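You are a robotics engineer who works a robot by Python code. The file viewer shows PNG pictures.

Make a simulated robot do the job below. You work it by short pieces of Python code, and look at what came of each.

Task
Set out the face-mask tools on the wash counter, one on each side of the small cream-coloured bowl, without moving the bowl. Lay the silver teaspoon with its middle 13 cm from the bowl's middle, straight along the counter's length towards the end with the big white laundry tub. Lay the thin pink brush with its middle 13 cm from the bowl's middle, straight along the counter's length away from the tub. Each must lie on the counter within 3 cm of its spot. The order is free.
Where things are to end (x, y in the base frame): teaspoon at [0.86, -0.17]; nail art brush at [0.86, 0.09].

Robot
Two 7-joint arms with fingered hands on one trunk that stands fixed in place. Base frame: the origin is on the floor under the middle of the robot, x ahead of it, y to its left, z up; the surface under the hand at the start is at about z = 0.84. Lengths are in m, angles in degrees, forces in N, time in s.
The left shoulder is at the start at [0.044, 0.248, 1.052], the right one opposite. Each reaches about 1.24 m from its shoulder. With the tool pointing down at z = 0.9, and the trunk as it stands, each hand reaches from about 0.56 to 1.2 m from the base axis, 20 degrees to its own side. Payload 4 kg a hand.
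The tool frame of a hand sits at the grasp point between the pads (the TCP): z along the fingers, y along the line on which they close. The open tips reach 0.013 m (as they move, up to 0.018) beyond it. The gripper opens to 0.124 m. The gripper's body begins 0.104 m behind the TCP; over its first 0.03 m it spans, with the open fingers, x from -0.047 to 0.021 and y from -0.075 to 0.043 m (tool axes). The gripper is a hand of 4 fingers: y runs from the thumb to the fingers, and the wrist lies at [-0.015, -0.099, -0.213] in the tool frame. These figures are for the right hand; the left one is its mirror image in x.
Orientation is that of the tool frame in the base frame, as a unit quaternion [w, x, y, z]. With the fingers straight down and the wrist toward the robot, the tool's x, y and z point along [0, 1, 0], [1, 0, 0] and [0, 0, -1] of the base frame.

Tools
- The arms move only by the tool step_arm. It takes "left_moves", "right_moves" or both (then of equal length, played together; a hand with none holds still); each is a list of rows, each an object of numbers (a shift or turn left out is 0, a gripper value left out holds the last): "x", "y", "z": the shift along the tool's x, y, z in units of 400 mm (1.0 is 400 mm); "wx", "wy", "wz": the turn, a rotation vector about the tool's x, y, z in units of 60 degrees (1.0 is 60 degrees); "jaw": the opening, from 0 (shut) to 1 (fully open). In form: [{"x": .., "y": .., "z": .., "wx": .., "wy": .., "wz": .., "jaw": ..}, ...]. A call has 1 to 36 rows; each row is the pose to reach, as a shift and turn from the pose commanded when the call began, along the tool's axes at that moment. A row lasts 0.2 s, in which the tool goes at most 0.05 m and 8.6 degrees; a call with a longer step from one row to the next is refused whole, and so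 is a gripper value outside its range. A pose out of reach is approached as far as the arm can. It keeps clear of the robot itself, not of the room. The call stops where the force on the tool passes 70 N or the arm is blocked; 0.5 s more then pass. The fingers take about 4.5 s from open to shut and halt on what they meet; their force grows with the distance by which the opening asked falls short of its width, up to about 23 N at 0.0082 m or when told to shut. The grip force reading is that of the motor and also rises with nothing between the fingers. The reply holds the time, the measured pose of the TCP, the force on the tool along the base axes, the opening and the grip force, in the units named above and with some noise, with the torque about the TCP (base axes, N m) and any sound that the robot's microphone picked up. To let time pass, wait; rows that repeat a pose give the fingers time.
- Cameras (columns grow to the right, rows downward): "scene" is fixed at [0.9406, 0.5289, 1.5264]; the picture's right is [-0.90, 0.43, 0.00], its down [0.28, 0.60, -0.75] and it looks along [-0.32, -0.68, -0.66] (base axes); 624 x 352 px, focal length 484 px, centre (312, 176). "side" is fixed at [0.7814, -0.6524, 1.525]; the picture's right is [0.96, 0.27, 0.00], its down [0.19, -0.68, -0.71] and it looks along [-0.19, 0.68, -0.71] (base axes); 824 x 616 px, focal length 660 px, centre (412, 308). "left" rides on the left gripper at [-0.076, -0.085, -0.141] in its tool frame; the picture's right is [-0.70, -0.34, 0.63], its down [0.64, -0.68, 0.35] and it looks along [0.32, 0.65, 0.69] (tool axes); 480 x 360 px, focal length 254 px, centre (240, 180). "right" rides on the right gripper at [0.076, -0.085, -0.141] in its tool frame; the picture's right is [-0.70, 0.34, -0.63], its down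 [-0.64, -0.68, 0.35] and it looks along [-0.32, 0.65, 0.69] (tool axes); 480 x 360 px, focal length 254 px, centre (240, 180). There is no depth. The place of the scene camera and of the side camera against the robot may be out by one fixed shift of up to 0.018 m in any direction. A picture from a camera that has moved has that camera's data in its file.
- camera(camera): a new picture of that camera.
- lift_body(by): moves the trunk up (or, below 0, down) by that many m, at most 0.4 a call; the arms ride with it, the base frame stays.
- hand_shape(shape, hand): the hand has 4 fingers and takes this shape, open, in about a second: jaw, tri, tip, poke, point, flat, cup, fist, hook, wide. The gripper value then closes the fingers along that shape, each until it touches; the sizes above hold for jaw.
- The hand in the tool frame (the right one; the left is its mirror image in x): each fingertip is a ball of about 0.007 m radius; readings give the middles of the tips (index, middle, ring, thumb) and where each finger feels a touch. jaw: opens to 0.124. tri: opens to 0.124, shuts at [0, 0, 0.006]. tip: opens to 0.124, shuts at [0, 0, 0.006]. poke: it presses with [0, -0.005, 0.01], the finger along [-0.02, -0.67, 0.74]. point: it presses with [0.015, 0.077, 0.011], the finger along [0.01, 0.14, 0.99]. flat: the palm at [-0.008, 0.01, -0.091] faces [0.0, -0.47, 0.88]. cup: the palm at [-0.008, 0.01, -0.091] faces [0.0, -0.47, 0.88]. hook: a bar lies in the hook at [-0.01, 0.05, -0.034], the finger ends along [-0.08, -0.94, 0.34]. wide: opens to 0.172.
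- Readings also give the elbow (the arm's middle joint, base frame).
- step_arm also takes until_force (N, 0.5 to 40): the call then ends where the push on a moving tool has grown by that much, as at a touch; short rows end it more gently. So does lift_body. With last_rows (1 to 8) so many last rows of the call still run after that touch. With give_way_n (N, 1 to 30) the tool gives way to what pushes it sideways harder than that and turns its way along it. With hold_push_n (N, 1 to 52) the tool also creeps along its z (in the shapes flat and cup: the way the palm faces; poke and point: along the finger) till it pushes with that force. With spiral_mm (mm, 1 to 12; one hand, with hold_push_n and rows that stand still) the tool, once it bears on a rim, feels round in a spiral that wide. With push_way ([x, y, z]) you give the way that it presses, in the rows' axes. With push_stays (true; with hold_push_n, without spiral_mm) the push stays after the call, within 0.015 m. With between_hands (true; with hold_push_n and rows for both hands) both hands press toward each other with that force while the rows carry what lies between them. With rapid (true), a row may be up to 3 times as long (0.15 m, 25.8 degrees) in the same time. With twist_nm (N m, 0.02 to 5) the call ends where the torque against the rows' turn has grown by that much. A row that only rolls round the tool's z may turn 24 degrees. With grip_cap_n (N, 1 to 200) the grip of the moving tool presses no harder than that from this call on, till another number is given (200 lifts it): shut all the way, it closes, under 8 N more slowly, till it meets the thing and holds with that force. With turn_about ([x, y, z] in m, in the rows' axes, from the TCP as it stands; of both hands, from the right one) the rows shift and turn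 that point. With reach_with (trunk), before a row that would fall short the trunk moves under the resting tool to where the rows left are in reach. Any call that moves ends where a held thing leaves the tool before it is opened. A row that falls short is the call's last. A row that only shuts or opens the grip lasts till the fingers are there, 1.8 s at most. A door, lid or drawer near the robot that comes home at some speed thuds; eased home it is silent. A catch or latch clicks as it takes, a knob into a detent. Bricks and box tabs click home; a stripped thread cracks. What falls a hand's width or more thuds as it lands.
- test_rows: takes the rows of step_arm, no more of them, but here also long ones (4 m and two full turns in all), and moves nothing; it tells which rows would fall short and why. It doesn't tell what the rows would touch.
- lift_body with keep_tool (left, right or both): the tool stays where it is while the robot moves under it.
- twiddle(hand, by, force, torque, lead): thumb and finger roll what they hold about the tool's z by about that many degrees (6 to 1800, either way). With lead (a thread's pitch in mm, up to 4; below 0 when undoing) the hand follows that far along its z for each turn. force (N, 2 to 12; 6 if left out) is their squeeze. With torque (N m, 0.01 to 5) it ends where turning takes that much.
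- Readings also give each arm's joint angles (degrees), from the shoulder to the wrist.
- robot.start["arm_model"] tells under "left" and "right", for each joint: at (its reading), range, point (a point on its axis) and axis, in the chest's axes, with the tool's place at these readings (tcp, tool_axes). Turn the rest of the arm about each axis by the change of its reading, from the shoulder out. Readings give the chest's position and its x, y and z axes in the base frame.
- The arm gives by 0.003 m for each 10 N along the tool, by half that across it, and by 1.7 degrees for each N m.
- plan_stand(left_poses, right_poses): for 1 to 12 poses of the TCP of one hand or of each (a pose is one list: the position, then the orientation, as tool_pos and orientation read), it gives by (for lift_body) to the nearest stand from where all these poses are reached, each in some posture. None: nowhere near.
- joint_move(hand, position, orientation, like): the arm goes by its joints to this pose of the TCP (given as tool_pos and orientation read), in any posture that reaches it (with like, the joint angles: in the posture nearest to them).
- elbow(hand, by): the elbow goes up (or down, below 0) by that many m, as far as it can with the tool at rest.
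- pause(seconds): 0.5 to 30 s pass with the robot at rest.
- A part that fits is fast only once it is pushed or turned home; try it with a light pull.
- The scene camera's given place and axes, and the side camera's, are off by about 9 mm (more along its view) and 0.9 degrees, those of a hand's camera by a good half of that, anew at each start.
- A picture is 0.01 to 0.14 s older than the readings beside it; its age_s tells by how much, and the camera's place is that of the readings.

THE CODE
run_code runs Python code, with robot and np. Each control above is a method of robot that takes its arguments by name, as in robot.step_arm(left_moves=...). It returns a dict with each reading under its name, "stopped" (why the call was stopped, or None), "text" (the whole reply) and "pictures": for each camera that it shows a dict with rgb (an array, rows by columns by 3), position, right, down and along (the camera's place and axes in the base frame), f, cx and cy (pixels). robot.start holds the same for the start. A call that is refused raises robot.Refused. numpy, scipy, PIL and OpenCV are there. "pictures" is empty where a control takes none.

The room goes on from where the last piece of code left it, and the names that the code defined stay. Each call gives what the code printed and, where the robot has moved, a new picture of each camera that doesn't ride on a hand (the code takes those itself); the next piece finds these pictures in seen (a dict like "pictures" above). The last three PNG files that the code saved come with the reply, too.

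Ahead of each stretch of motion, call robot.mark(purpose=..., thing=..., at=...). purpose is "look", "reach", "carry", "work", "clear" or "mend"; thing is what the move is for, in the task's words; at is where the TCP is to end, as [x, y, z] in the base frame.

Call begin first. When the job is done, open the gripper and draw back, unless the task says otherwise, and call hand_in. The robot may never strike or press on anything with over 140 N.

Request:
begin()

```text
The code runs in /workdir/runs/start0.
time_s: 0.0
left_tool_pos: [0.6948, 0.2603, 1.1035]
left_orientation: [0.0, 0.707, 0.707, 0.0]
left_wrist_force: [0.2, 0.0, 0.2]
left_ft_torque: [-0.02, 0.01, -0.01]
left_finger_gap: 0.1235
left_gripper_force: 0.0
left_shape: jaw
left_fingertips: [[-0.0075, 0.0686, 0.0042], [0.009, 0.0693, 0.0049], [0.0268, 0.0703, -0.0001], [-0.0004, -0.069, 0.0011]]
left_joint angles: [84.0, 40.9, -34.3, 113.6, 58.8, -115.5, 46.3]
left_elbow: [0.4458, 0.5737, 0.971]
right_tool_pos: [0.5506, -0.3113, 1.0079]
right_orientation: [-0.001, 0.707, 0.707, -0.001]
right_wrist_force: [-0.3, -0.3, -0.9]
right_ft_torque: [0.02, 0.02, -0.01]
right_finger_gap: 0.1236
right_gripper_force: 0.1
right_shape: jaw
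right_fingertips: [[0.0078, 0.0687, 0.0052], [-0.0093, 0.0688, 0.0052], [-0.0262, 0.0698, 0.0007], [-0.0007, -0.0685, 0.0015]]
right_joint angles: [68.8, 58.2, -26.6, 135.8, 68.1, -109.8, 55.3]
right_elbow: [0.3056, -0.6818, 0.9303]
trunk travel left (down, up): [-0.216, 0.262]
chest position: [0.0098, -0.0015, 1.0562]
chest axes: [[0.9857, 0.0001, -0.1688], [0.0, 1.0, 0.0007], [0.1688, -0.0007, 0.9857]]
at 0 s; pictures: scene, side
```

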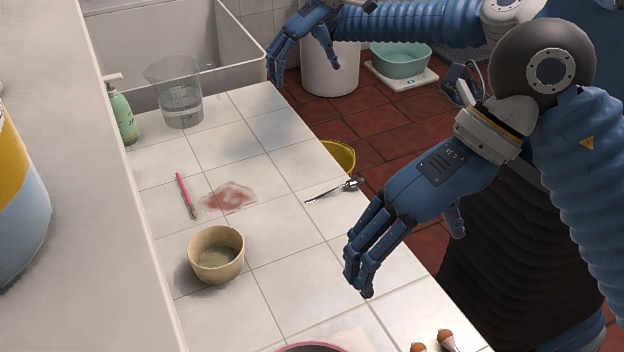

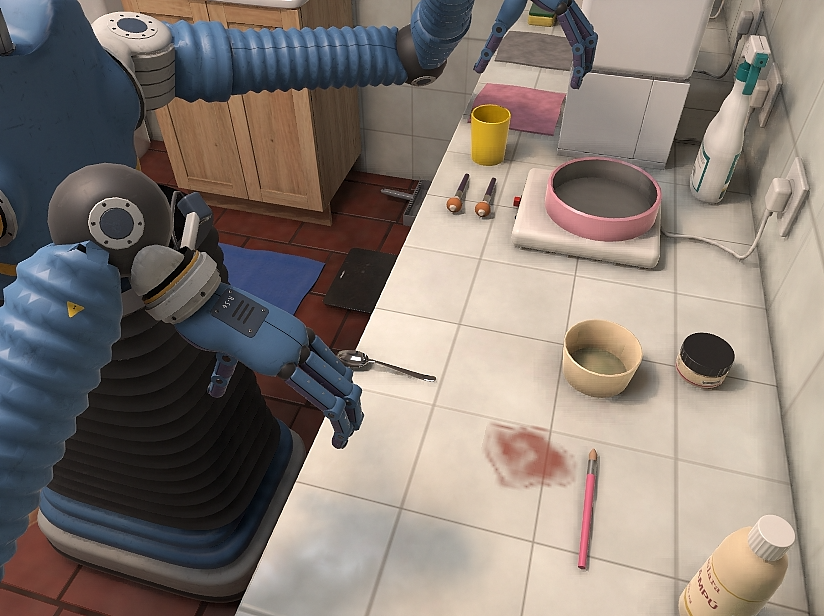

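```python
from PIL import Image
import json
print(robot.start.keys())
P=robot.start['pictures']
for k,v in P.items():
    print(k,{a:(b if a!='rgb' else b.shape) for a,b in v.items()})
def save(p,name,box=None,s=1):
    im=Image.fromarray(np.asarray(p['rgb']).astype(np.uint8))
    if box: im=im.crop(box)
    im=im.resize((int(im.width*s),int(im.height*s)),Image.LANCZOS)
    im.save(name)
save(P['side'],'a.png',(300,290,760,616),3)
save(P['scene'],'b.png',(150,140,400,300),5)
print(robot.start['arm_model'])
r=robot.camera(camera='right'); 
print(r['text'])
save(r['pictures']['right'],'c.png',None,2)
```

```text
dict_keys(['stopped', 'text', 'time_s', 'left_tool_pos', 'left_orientation', 'left_wrist_force', 'left_ft_torque', 'left_finger_gap', 'left_gripper_force', 'left_shape', 'left_fingertips', 'left_joint angles', 'left_elbow', 'right_tool_pos', 'right_orientation', 'right_wrist_force', 'right_ft_torque', 'right_finger_gap', 'right_gripper_force', 'right_shape', 'right_fingertips', 'right_joint angles', 'right_elbow', 'trunk travel left (down, up)', 'chest position', 'chest axes', 'pictures', 'arm_model'])
scene {'position': array([0.9406, 0.5289, 1.5264]), 'right': array([-0.9029,  0.4298,  0.    ]), 'down': array([ 0.2841,  0.5968, -0.7505]), 'along': array([-0.3226, -0.6776, -0.6609]), 'f': 483.6, 'cx': 312.0, 'cy': 176.0, 'age_s': 0.048, 'rgb': (352, 624, 3)}
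right {'position': array([ 0.4662, -0.236 ,  1.1496]), 'right': array([ 0.3386, -0.6958,  0.6333]), 'down': array([-0.6826, -0.645 , -0.3438]), 'along': array([ 0.6476, -0.3159, -0.6934]), 'f': 254.3, 'cx': 240.0, 'cy': 180.0, 'age_s': 0.022, 'rgb': (360, 480, 3)}
left {'position': array([0.6104, 0.1836, 1.2466]), 'right': array([-0.338 , -0.6944, -0.6354]), 'down': array([-0.6812,  0.6463, -0.3439]), 'along': array([ 0.6495,  0.3166, -0.6914]), 'f': 254.3, 'cx': 240.0, 'cy': 180.0, 'age_s': 0.048, 'rgb': (360, 480, 3)}
side {'position': array([ 0.7814, -0.6524,  1.525 ]), 'right': array([0.9627, 0.2706, 0.    ]), 'down': array([ 0.1909, -0.6789, -0.709 ]), 'along': array([-0.1919,  0.6825, -0.7052]), 'f': 659.6, 'cx': 412.0, 'cy': 308.0, 'age_s': 0.055, 'rgb': (616, 824, 3)}
{'left': {'at': [84.01, 40.93, -34.29, 113.62, 58.83, -115.54, 46.32], 'range': [[-66.0, 170.0], [-23.0, 147.0], [-147.0, 147.0], [2.0, 144.0], [-164.0, 164.0], [-115.0, 115.0], [-172.0, 172.0]], 'point': [[0.0344, 0.1635, 0.0012], [0.0344, 0.2488, 0.0012], [0.1517, 0.351, -0.0106], [0.4418, 0.5738, -0.0094], [0.4906, 0.4894, 0.1148], [0.5266, 0.2766, 0.3597], [0.5668, 0.2766, 0.3221]], 'axis': [[-0.0001, -1.0, 0.0007], [0.0994, 0.0007, 0.995], [-0.7519, -0.655, 0.0755], [0.4825, -0.6247, -0.614], [-0.1105, 0.652, -0.7501], [-0.4938, -0.691, -0.5279], [-0.7306, 0.0004, 0.6828]], 'slides': [False, False, False, False, False, False, False], 'tcp': [0.661, 0.2614, 0.1667], 'tool_axes': [[0.0, 1.0, -0.0007], [0.985, 0.0002, 0.1726], [0.1726, -0.0007, -0.985]]}, 'right': {'at': [68.77, 58.23, -26.59, 135.83, 68.1, -109.83, 55.33], 'range': [[-66.0, 170.0], [-23.0, 147.0], [-147.0, 147.0], [2.0, 144.0], [-164.0, 164.0], [-115.0, 115.0], [-172.0, 172.0]], 'point': [[0.0344, -0.162, 0.0014], [0.0344, -0.2473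, 0.0015], [0.1111, -0.38, -0.0278], [0.3147, -0.6809, -0.0705], [0.363, -0.5774, 0.0386], [0.4014, -0.3247, 0.2414], [0.4416, -0.3247, 0.2039]], 'axis': [[-0.0001, -1.0, 0.0007], [-0.3574, -0.0006, -0.934], [0.4916, -0.8504, -0.1876], [-0.5502, -0.4702, 0.6901], [0.1178, 0.7744, 0.6216], [0.5618, -0.5681, 0.6014], [0.7304, -0.0008, -0.6831]], 'slides': [False, False, False, False, False, False, False], 'tcp': [0.5357, -0.3099, 0.0485], 'tool_axes': [[0.0, 1.0, -0.0011], [0.9851, 0.0002, 0.1722], [0.1722, -0.0011, -0.9851]]}}
taken
at 0 s; pictures: a.png, b.png, c.png
```

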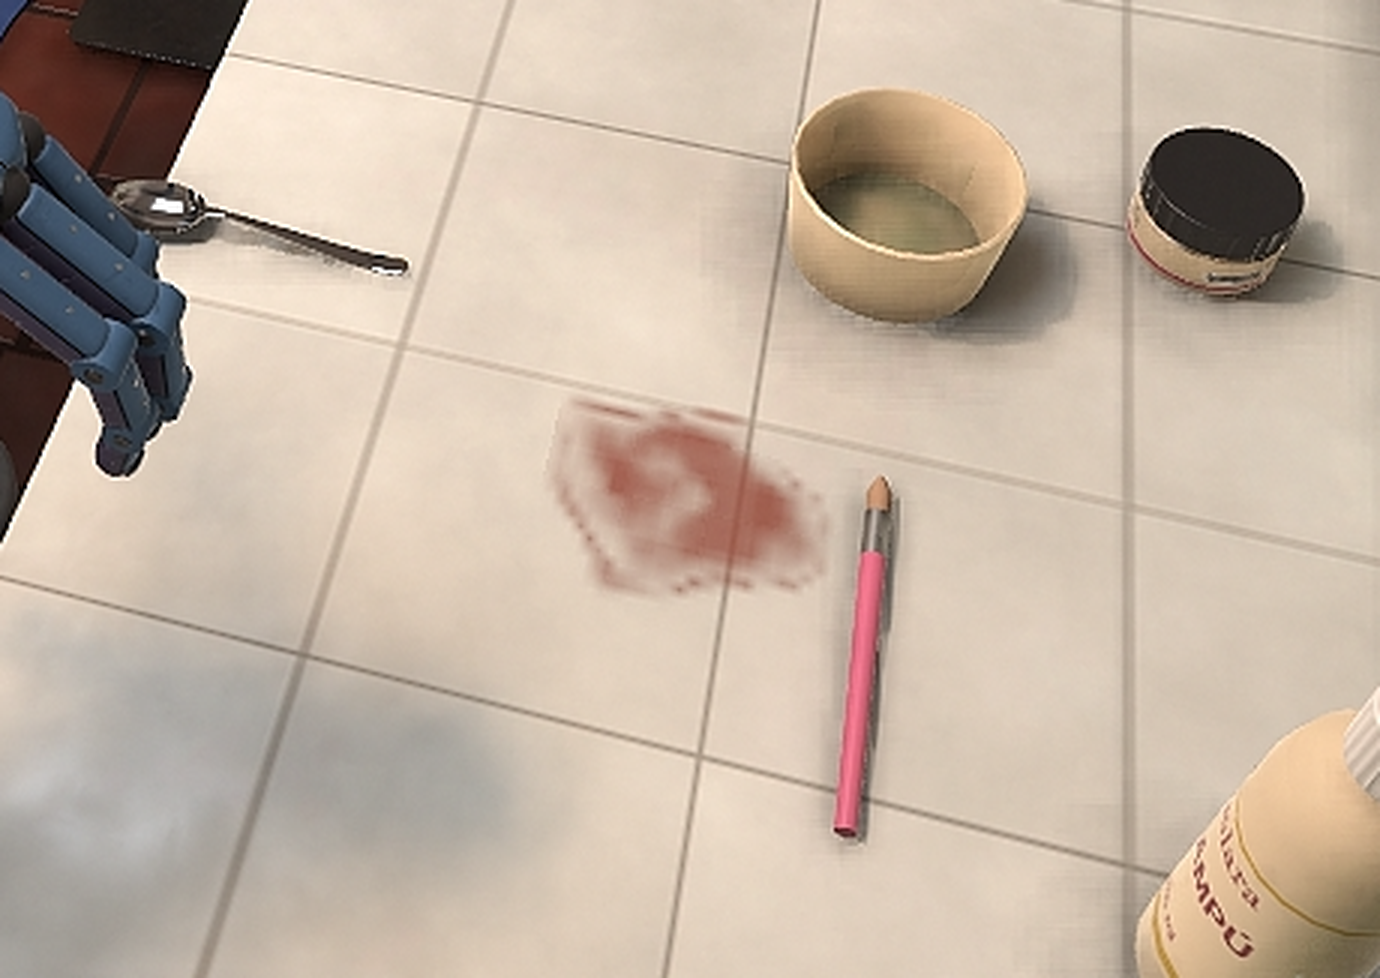

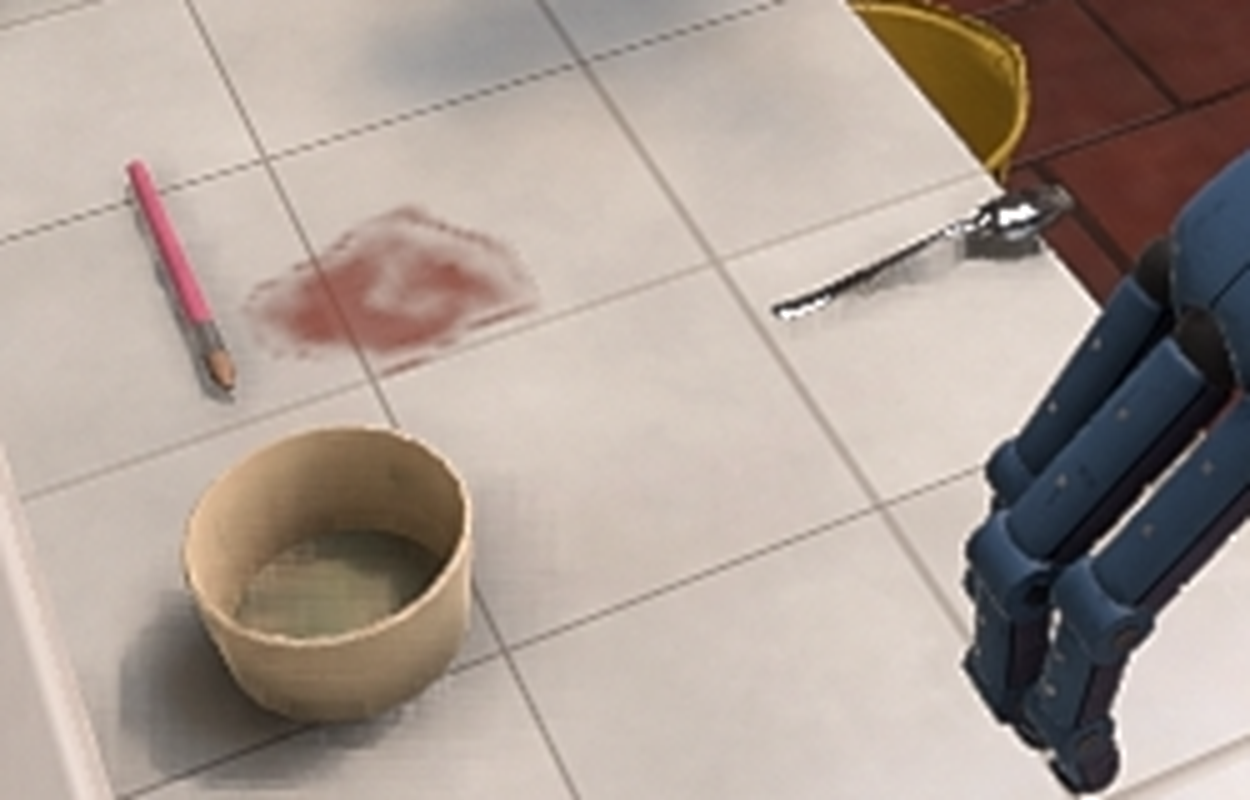

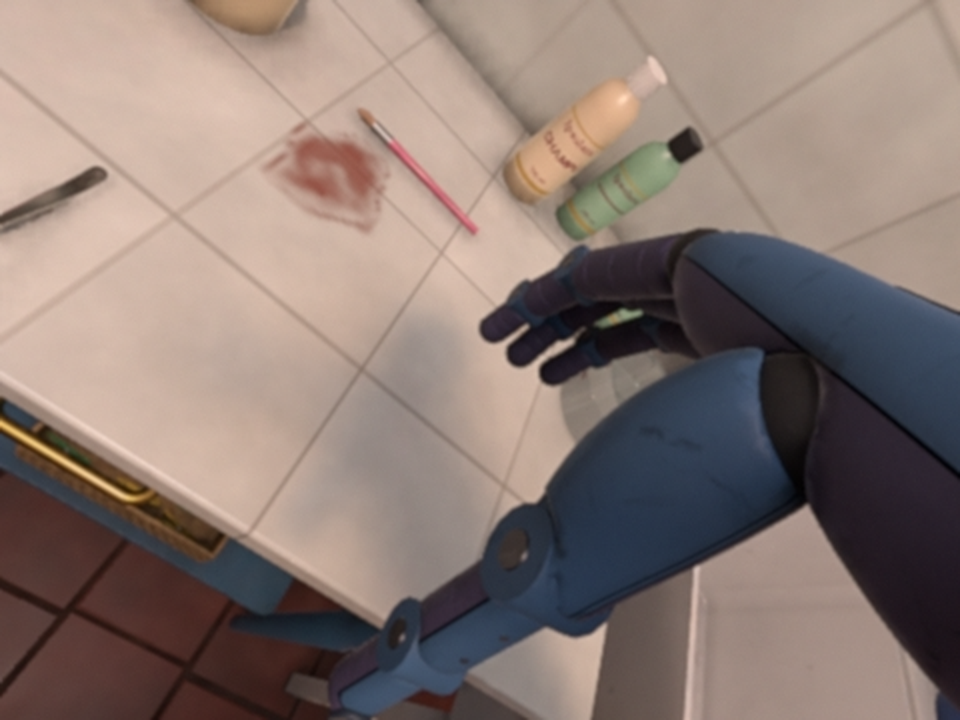

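```python
np.set_printoptions(precision=4,suppress=True)
def ray(p,u,v):
    d=np.array(p['along'])+np.array(p['right'])*(u-p['cx'])/p['f']+np.array(p['down'])*(v-p['cy'])/p['f']
    return np.array(p['position']),d/np.linalg.norm(d)
def onz(p,u,v,z):
    o,d=ray(p,u,v); return o+d*(z-o[2])/d[2]
def tri(*obs):
    A=np.zeros((3,3));b=np.zeros(3);rs=[]
    for p,u,v in obs:
        o,d=ray(p,u,v);M=np.eye(3)-np.outer(d,d);A+=M;b+=M@o;rs.append((M,o))
    x=np.linalg.solve(A,b)
    return x,[round(float(np.linalg.norm(M@(x-o))),4) for M,o in rs]
def proj(p,x):
    d=np.array(x)-np.array(p['position']);z=d@p['along']
    return np.array([p['cx']+p['f']*(d@p['right'])/z,p['cy']+p['f']*(d@p['down'])/z])
S=P['side'];C=P['scene'];H=P['right']
sa=lambda u,v:(S,300+u/3,290+v/3)
sb=lambda u,v:(C,150+u/5,140+v/5)
sc=lambda u,v:(H,u/2,v/2)
pts={'brush tip':[sa(881,474),sb(231,393),sc(360,109)],
'brush end':[sa(845,833),sb(134,163),sc(476,232)],
'spoon end':[sa(409,267),sb(774,313),sc(106,172)],
'spoon tip':[sa(111,192),sb(1073,198)],
'tileA':[sa(401,347),sb(718,261),sc(175,214)],
'tileB':[sa(305,656),sb(583,63),sc(362,369)],
'tileC':[sa(701,757),sb(267,159),sc(442,252)],
'tileD':[sa(476,101),sb(879,507)],
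'tileE':[sa(752,425),sb(374,377)],
'bowl rim c':[sa(909,173),sb(328,535)],
}
for k,o in pts.items():
    print(k,tri(*o),[onz(*q,0.84)[:2] for q in o])
rl=robot.camera(camera='left');save(rl['pictures']['left'],'c.png',None,2)
save(P['side'],'a.png',None,2);save(P['scene'],'b.png',None,2.5)
```

```text
brush tip (array([ 0.8695, -0.1606,  0.8433]), [0.0039, 0.0069, 0.0049]) [array([ 0.8725, -0.1617]), array([ 0.8638, -0.1584]), array([ 0.8822, -0.1594])]
brush end (array([ 0.8701, -0.3117,  0.8421]), [0.0046, 0.0054, 0.0044]) [array([ 0.8725, -0.315 ]), array([ 0.865 , -0.3107]), array([ 0.8795, -0.3109])]
spoon end (array([ 0.6589, -0.1071,  0.841 ]), [0.0041, 0.0047, 0.0017]) [array([ 0.6623, -0.1095]), array([ 0.6537, -0.1076]), array([ 0.6615, -0.1057])]
spoon tip (array([ 0.5187, -0.108 ,  0.8476]), [0.0039, 0.0039]) [array([ 0.5199, -0.1038]), array([ 0.5094, -0.1162])]
tileA (array([ 0.6666, -0.1471,  0.8391]), [0.0049, 0.0052, 0.0036]) [array([ 0.6698, -0.1528]), array([ 0.6617, -0.1454]), array([ 0.6697, -0.145 ])]
tileB (array([ 0.6678, -0.2972,  0.8373]), [0.0034, 0.0052, 0.0032]) [array([ 0.6706, -0.3015]), array([ 0.6641, -0.2918]), array([ 0.6699, -0.2967])]
tileC (array([ 0.8173, -0.2956,  0.8379]), [0.0045, 0.0065, 0.0047]) [array([ 0.8197, -0.3008]), array([ 0.8123, -0.2885]), array([ 0.822 , -0.2949])]
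tileD (array([0.6644, 0.0013, 0.838 ]), [0.0035, 0.0035]) [array([ 0.6683, -0.002 ]), array([0.6616, 0.0025])]
tileE (array([ 0.8147, -0.1478,  0.8353]), [0.0049, 0.0049]) [array([ 0.8192, -0.1521]), array([ 0.8107, -0.1427])]
bowl rim c (array([ 0.8611, -0.0346,  0.884 ]), [0.0046, 0.0046]) [array([0.8715, 0.0071]), array([ 0.8508, -0.0726])]
at 0 s; pictures: c.png, a.png, b.png
```

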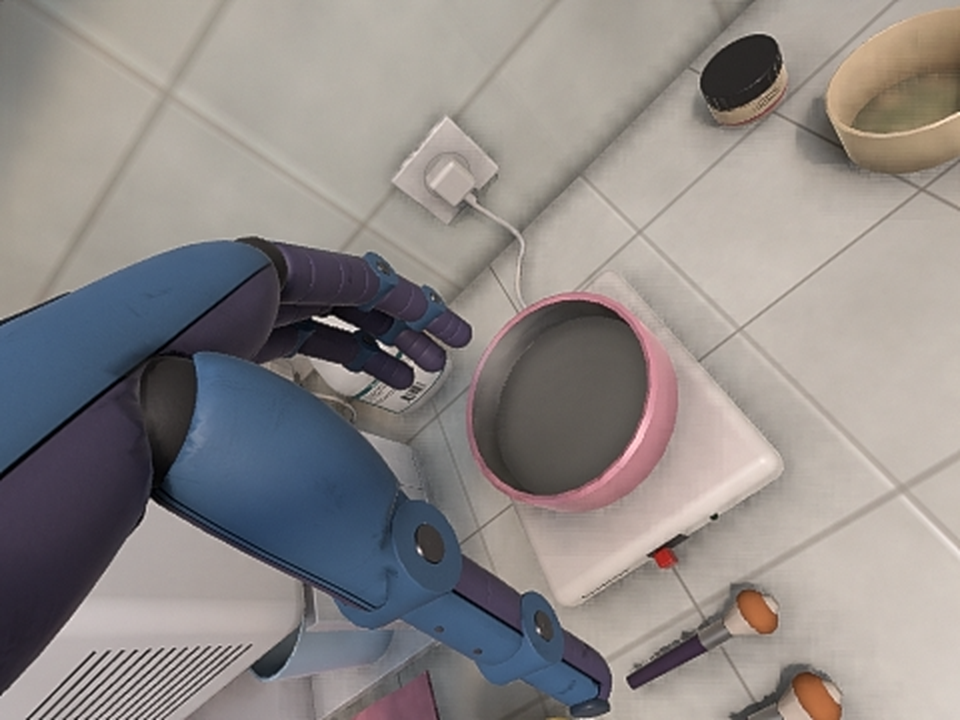

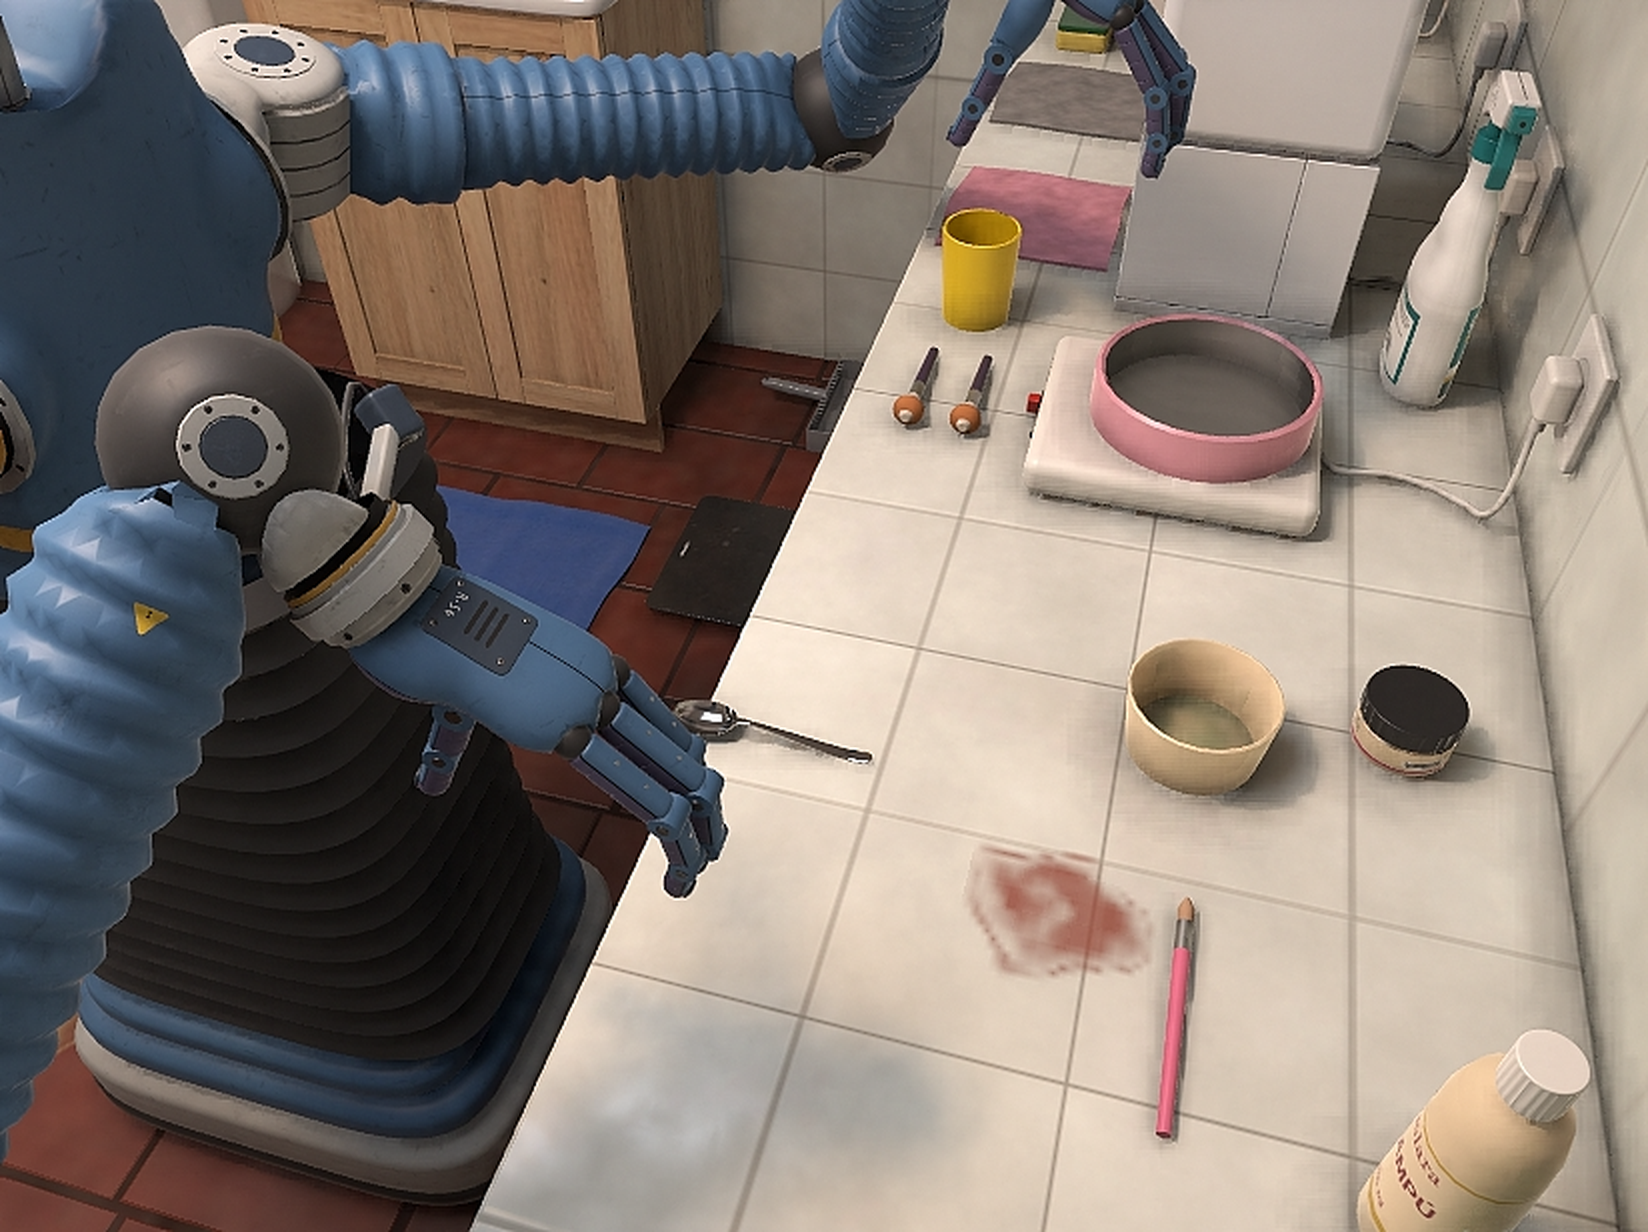

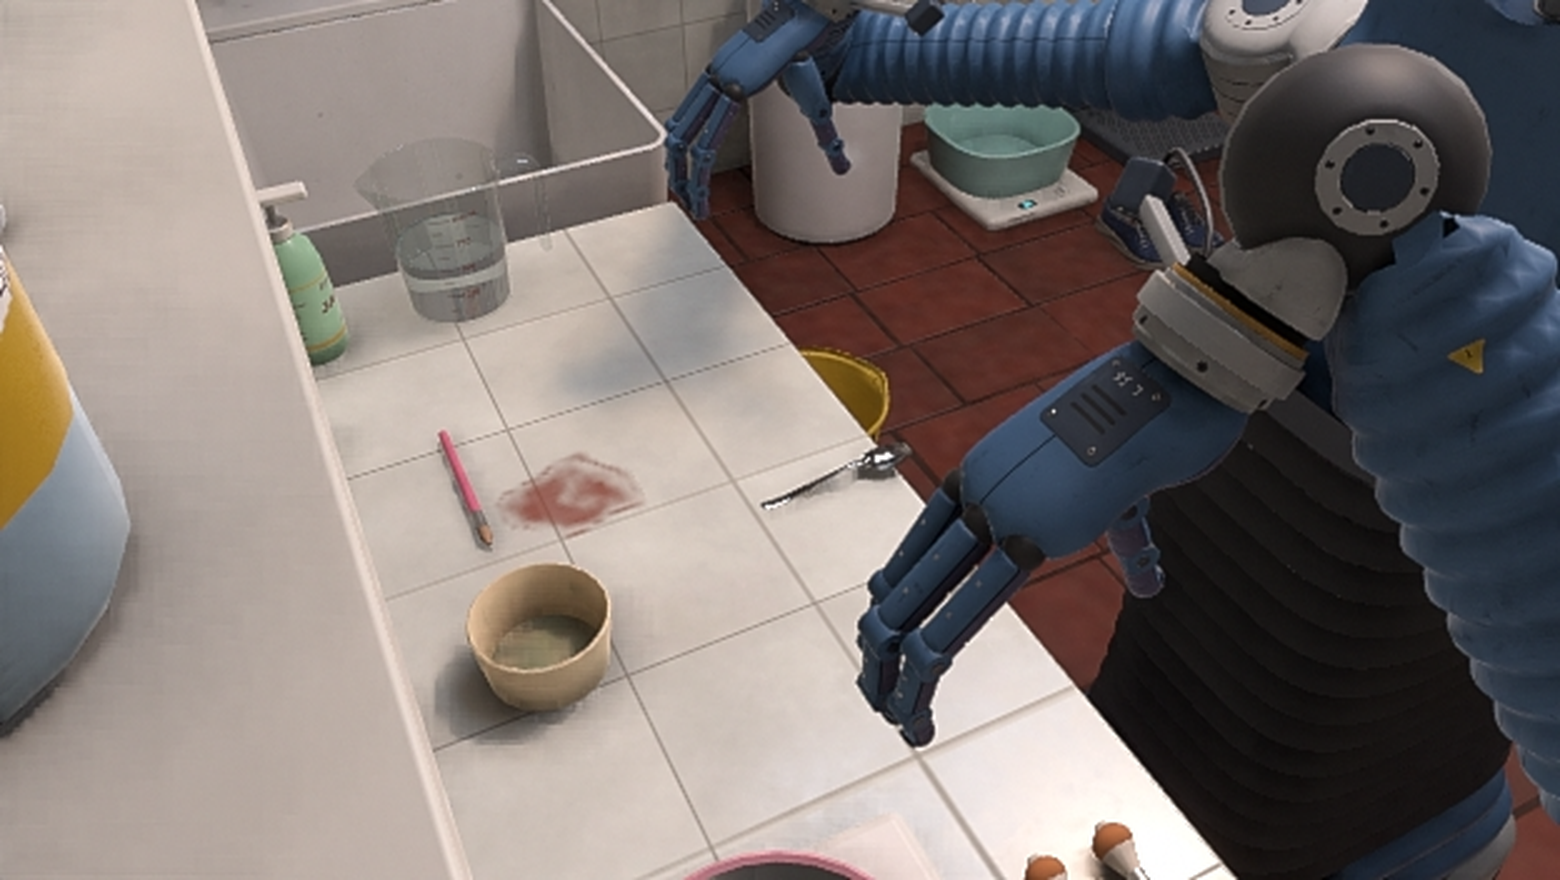

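```python
from scipy.spatial.transform import Rotation as Rot, Slerp
print('plate corners',onz(S,1027/2,495/2,.84),onz(S,1315/2,540/2,.84))
print('jar',onz(S,1405/2,745/2,.84),'shampoo',onz(H,530/2,180/2,.84),'green',onz(H,580/2,220/2,.84))
print('jug base',onz(C,458/2.5,295/2.5,.84),'wall',onz(S,1555/2,770/2,.84),'edge',onz(S,750/2,617/2,.84),onz(C,870/2.5,437/2.5,.84))
for z in (.95,1.0,1.03): print('jug top',z,onz(C,435/2.5,172/2.5,z),onz(C,545/2.5,170/2.5,z))
R0=np.array([[0,1,0],[1,0,0],[0,0,-1.]]).T
def Ryaw(a): return Rot.from_euler('z',a,degrees=True).as_matrix()@R0
def q2R(q): return Rot.from_quat([q[1],q[2],q[3],q[0]]).as_matrix()
def R2q(R): q=Rot.from_matrix(R).as_quat(); return [q[3],q[0],q[1],q[2]]
cmd={'p':np.array(robot.start['right_tool_pos']),'R':q2R(robot.start['right_orientation'])}
def rows_of(poses,c=None):
    c=c or cmd; out=[]
    for p,R,j in poses:
        d=c['R'].T@(np.array(p)-c['p'])/0.4
        w=Rot.from_matrix(c['R'].T@R).as_rotvec(degrees=True)/60
        r=dict(x=float(d[0]),y=float(d[1]),z=float(d[2]),wx=float(w[0]),wy=float(w[1]),wz=float(w[2]))
        if j is not None: r['jaw']=float(j)
        out.append(r)
    return out
plan=[([.87,-.236,.90],Ryaw(0),None),([.87,-.236,.853],Ryaw(0),None),([.86,-.2,.95],Ryaw(10),None),([.86,.09,.95],Ryaw(90),None),([.86,.09,.853],Ryaw(90),None),([.84,.09,.95],Ryaw(90),None),([.595,-.108,.92],Ryaw(90),None),([.595,-.108,.853],Ryaw(90),None),([.6,-.11,.9],Ryaw(90),None),([.866,-.17,.9],Ryaw(90),None),([.866,-.17,.853],Ryaw(90),None),([.75,-.22,1.0],Ryaw(90),None)]
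print(robot.test_rows(right_moves=rows_of(plan))['text'])
save(S,'a.png',(325,335,450,400),10);save(C,'b.png',(295,165,375,215),14)
```

```text
plate corners [0.7158 0.1891 0.84  ] [0.9416 0.1955 0.84  ]
jar [ 1.0032 -0.0021  0.84  ] shampoo [ 1.0268 -0.3308  0.84  ] green [ 1.0551 -0.4156  0.84  ]
jug base [ 0.8009 -0.5095  0.84  ] wall [1.0977 0.0024 0.84  ] edge [ 0.5429 -0.0052  0.84  ] [ 0.5339 -0.1451  0.84  ]
jug top 0.95 [ 0.7915 -0.558   0.95  ] [ 0.6946 -0.5162  0.95  ]
jug top 1.0 [ 0.8044 -0.4637  1.    ] [ 0.7159 -0.4255  1.    ]
jug top 1.03 [ 0.8122 -0.4072  1.03  ] [ 0.7287 -0.3712  1.03  ]
every row is in reach
right fingertips at the last pose, as now bent (base frame): [[0.741, -0.15, 0.998], [0.758, -0.15, 0.998], [0.775, -0.149, 1.003], [0.749, -0.288, 1.002]]
at 0 s; pictures: scene, side, a.png, b.png
```

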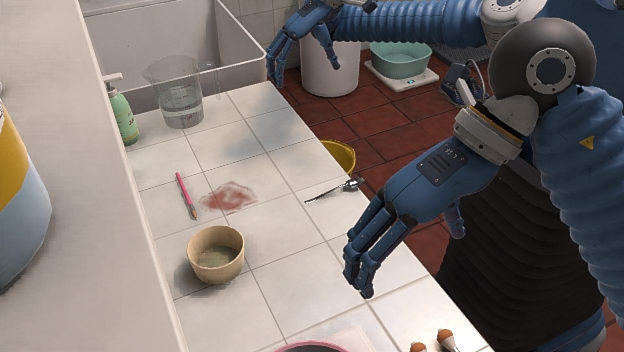

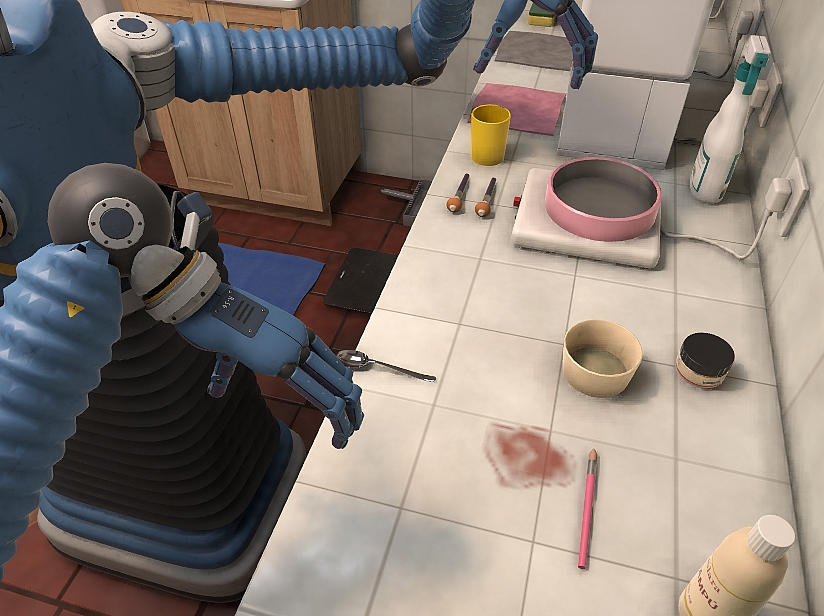

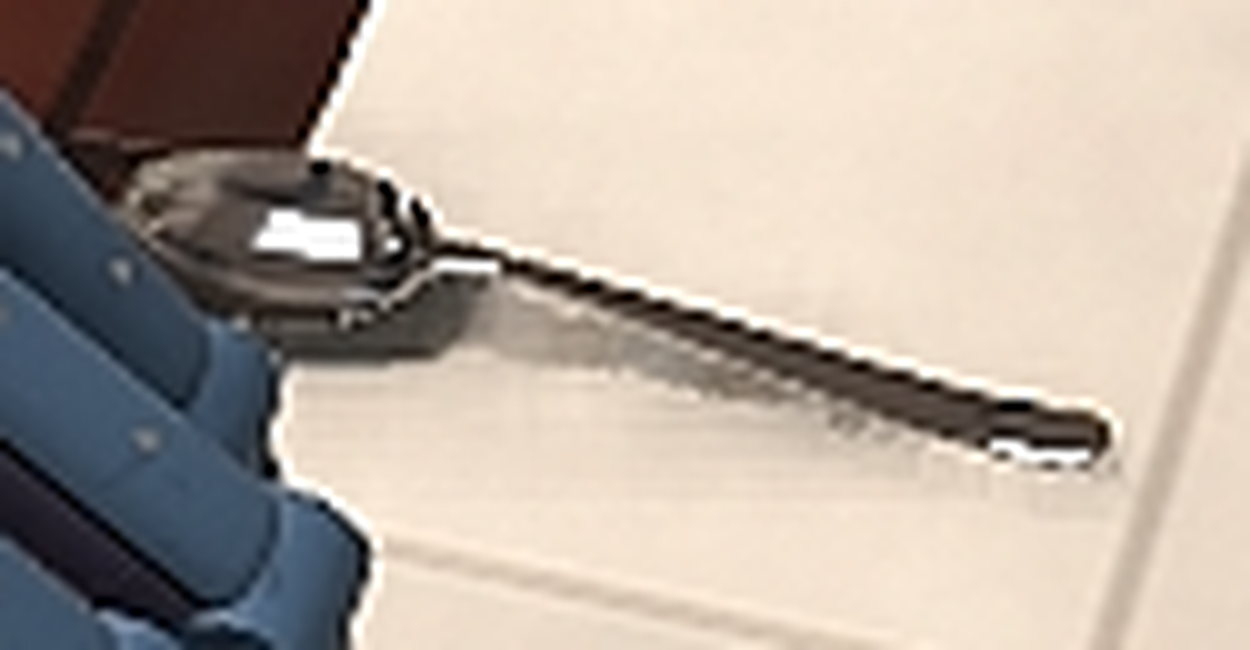

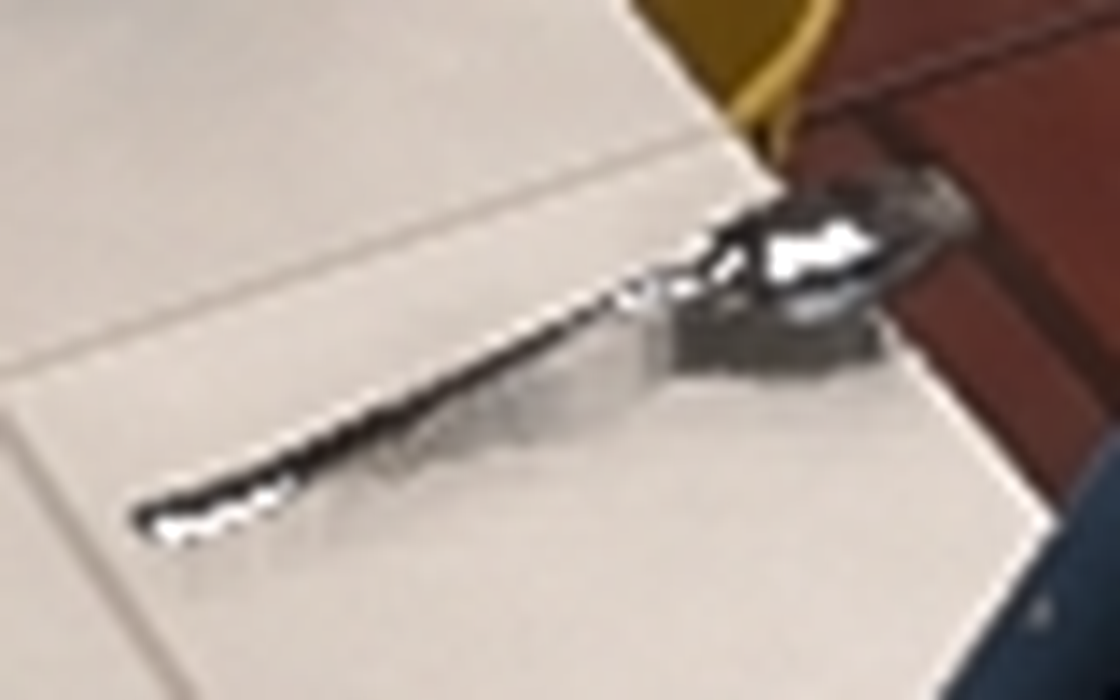

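```python
def ease(t): return t*t*(3-2*t)
def bez(cp,t):
    cp=[np.array(c,float) for c in cp]
    while len(cp)>1: cp=[a*(1-t)+b*t for a,b in zip(cp[:-1],cp[1:])]
    return cp[0]
def slerp(Ra,Rb,t): return Ra@Rot.from_rotvec(Rot.from_matrix(Ra.T@Rb).as_rotvec()*t).as_matrix()
log=[]
def show(r):
    print('\n'.join(l for l in r['text'].split('\n') if not l.startswith('left_') and not l.startswith('chest axes') and not l.startswith('trunk')))
def go(poses,**kw):
    r=robot.step_arm(right_moves=rows_of(poses),**kw)
    if r['stopped']:
        cmd['p']=np.array(r['right_tool_pos']);cmd['R']=q2R(r['right_orientation'])
    else:
        cmd['p']=np.array(poses[-1][0],float);cmd['R']=poses[-1][1]
    log.append(r);print('stopped:',r['stopped']);show(r);return r
p0=cmd['p'].copy();Ra=cmd['R'].copy();p1=np.array([.87,-.236,.893])
n=17
poses=[(bez([p0,[.72,-.27,1.0],[.87,-.236,.96],p1],ease((i+1)/n)),slerp(Ra,Ryaw(0),(i+1)/n),1-.72*(i+1)/n) for i in range(n)]
robot.mark(purpose='reach',thing='thin pink brush',at=[.87,-.236,.853])
r=go(poses)
print(r['pictures'].keys())
r1=robot.camera(camera='right');H1=r1['pictures']['right'];st1=r
save(H1,'c.png',None,3)
```

```text
stopped: None
time_s: 4.6
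right_tool_pos: [0.8687, -0.2349, 0.8965]
right_orientation: [-0.001, 0.707, 0.707, -0.001]
right_wrist_force: [0.0, -0.3, -0.2]
right_ft_torque: [0.03, 0.0, 0.03]
right_finger_gap: 0.0344
right_gripper_force: 0.1
right_shape: jaw
right_fingertips: [[0.0077, 0.0235, 0.0045], [-0.0092, 0.0246, 0.0048], [-0.0256, 0.0247, -0.0002], [-0.0008, -0.0252, 0.0067]]
right_joint angles: [78.3, 39.0, -51.6, 96.2, 48.0, -88.7, 42.4]
right_elbow: [0.4459, -0.5524, 0.9211]
right joints allow a turn about the tool's z of: [150.0, -200.0]
chest position: [0.0111, -0.0004, 1.055]
dict_keys([])
at 5 s; pictures: scene, side, c.png
```

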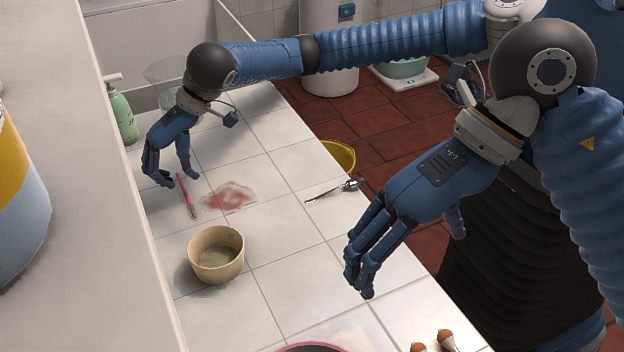

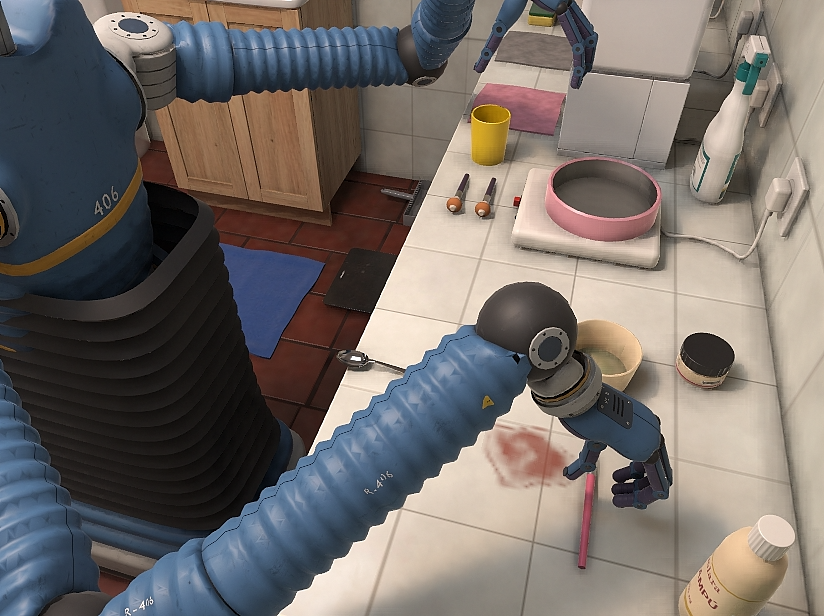

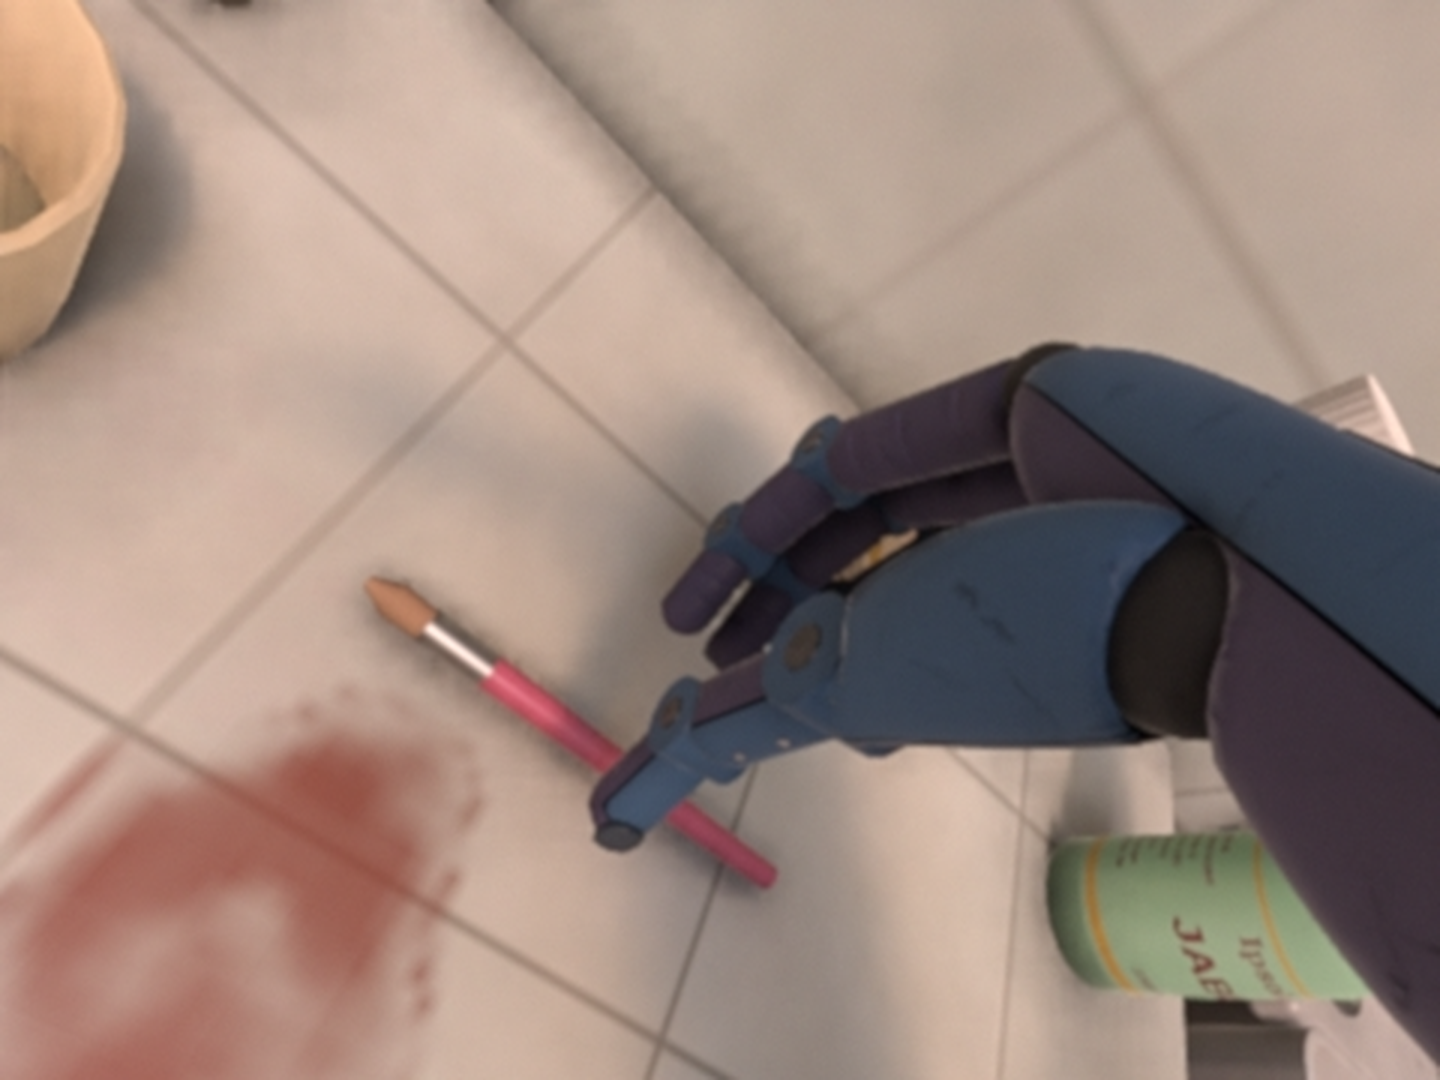

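```python
print({k:v for k,v in H1.items() if k!='rgb'}); print(r1.keys())
sd=lambda u,v:(H1,u/3,v/3)
pts['brush tip'].append(sd(366,582));pts['brush end'].append(sd(771,879));pts['tileE'].append(sd(133,729));pts['tileC'].append(sd(659,1042))
for k in ['brush tip','brush end','tileE','tileC']:
    o=pts[k];print(k,tri(*o),tri(*o[-2:]),onz(*o[-1],.844 if 'brush' in k else .84))
Rm=q2R(st1['right_orientation']);pm=np.array(st1['right_tool_pos'])
from PIL import ImageDraw
def overlay(p,name,box,s,X):
    im=Image.fromarray(np.asarray(p['rgb']).astype(np.uint8)).crop(box);im=im.resize((int(im.width*s),int(im.height*s)),Image.LANCZOS)
    d=ImageDraw.Draw(im)
    for x in X:
        u,v=(proj(p,x)-box[:2])*s;rr=.007*p['f']/((np.array(x)-p['position'])@p['along'])*s
        d.ellipse([u-rr,v-rr,u+rr,v+rr],outline=(0,255,0))
    im.save(name)
tips=[pm+Rm@np.array(t) for t in st1['right_fingertips']]
overlay(H1,'a.png',(160,150,320,300),6,tips)
overlay(seen['side'],'b.png',(550,430,690,530),8,tips)
overlay(seen['scene'],'c.png',(130,140,220,225),10,tips)
S1=seen['side'];C1=seen['scene']
```

```text
{'position': array([ 0.7846, -0.1598,  1.039 ]), 'right': array([ 0.338 , -0.6979,  0.6315]), 'down': array([-0.6828, -0.6436, -0.3458]), 'along': array([ 0.6477, -0.3143, -0.694 ]), 'f': 254.3, 'cx': 240.0, 'cy': 180.0, 'age_s': 0.028}
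dict_keys(['stopped', 'text', 'taken', 'pictures'])
brush tip (array([ 0.8701, -0.1619,  0.8438]), [0.0029, 0.0082, 0.0042, 0.0036]) (array([ 0.8691, -0.1633,  0.8503]), [0.0015, 0.0015]) [ 0.8725 -0.1648  0.844 ]
brush end (array([ 0.8705, -0.3125,  0.8436]), [0.0042, 0.0067, 0.0038, 0.0039]) (array([ 0.8698, -0.3102,  0.849 ]), [0.0019, 0.0019]) [ 0.8734 -0.3164  0.844 ]
tileE (array([ 0.8163, -0.1486,  0.836 ]), [0.0032, 0.0066, 0.0035]) (array([ 0.8147, -0.1481,  0.8369]), [0.005, 0.005]) [ 0.819  -0.1499  0.84  ]
tileC (array([ 0.8178, -0.2965,  0.839 ]), [0.004, 0.0076, 0.004, 0.0034]) (array([ 0.8184, -0.2951,  0.8442]), [0.0012, 0.0012]) [ 0.8197 -0.2994  0.84  ]
at 5 s; pictures: a.png, b.png, c.png
```

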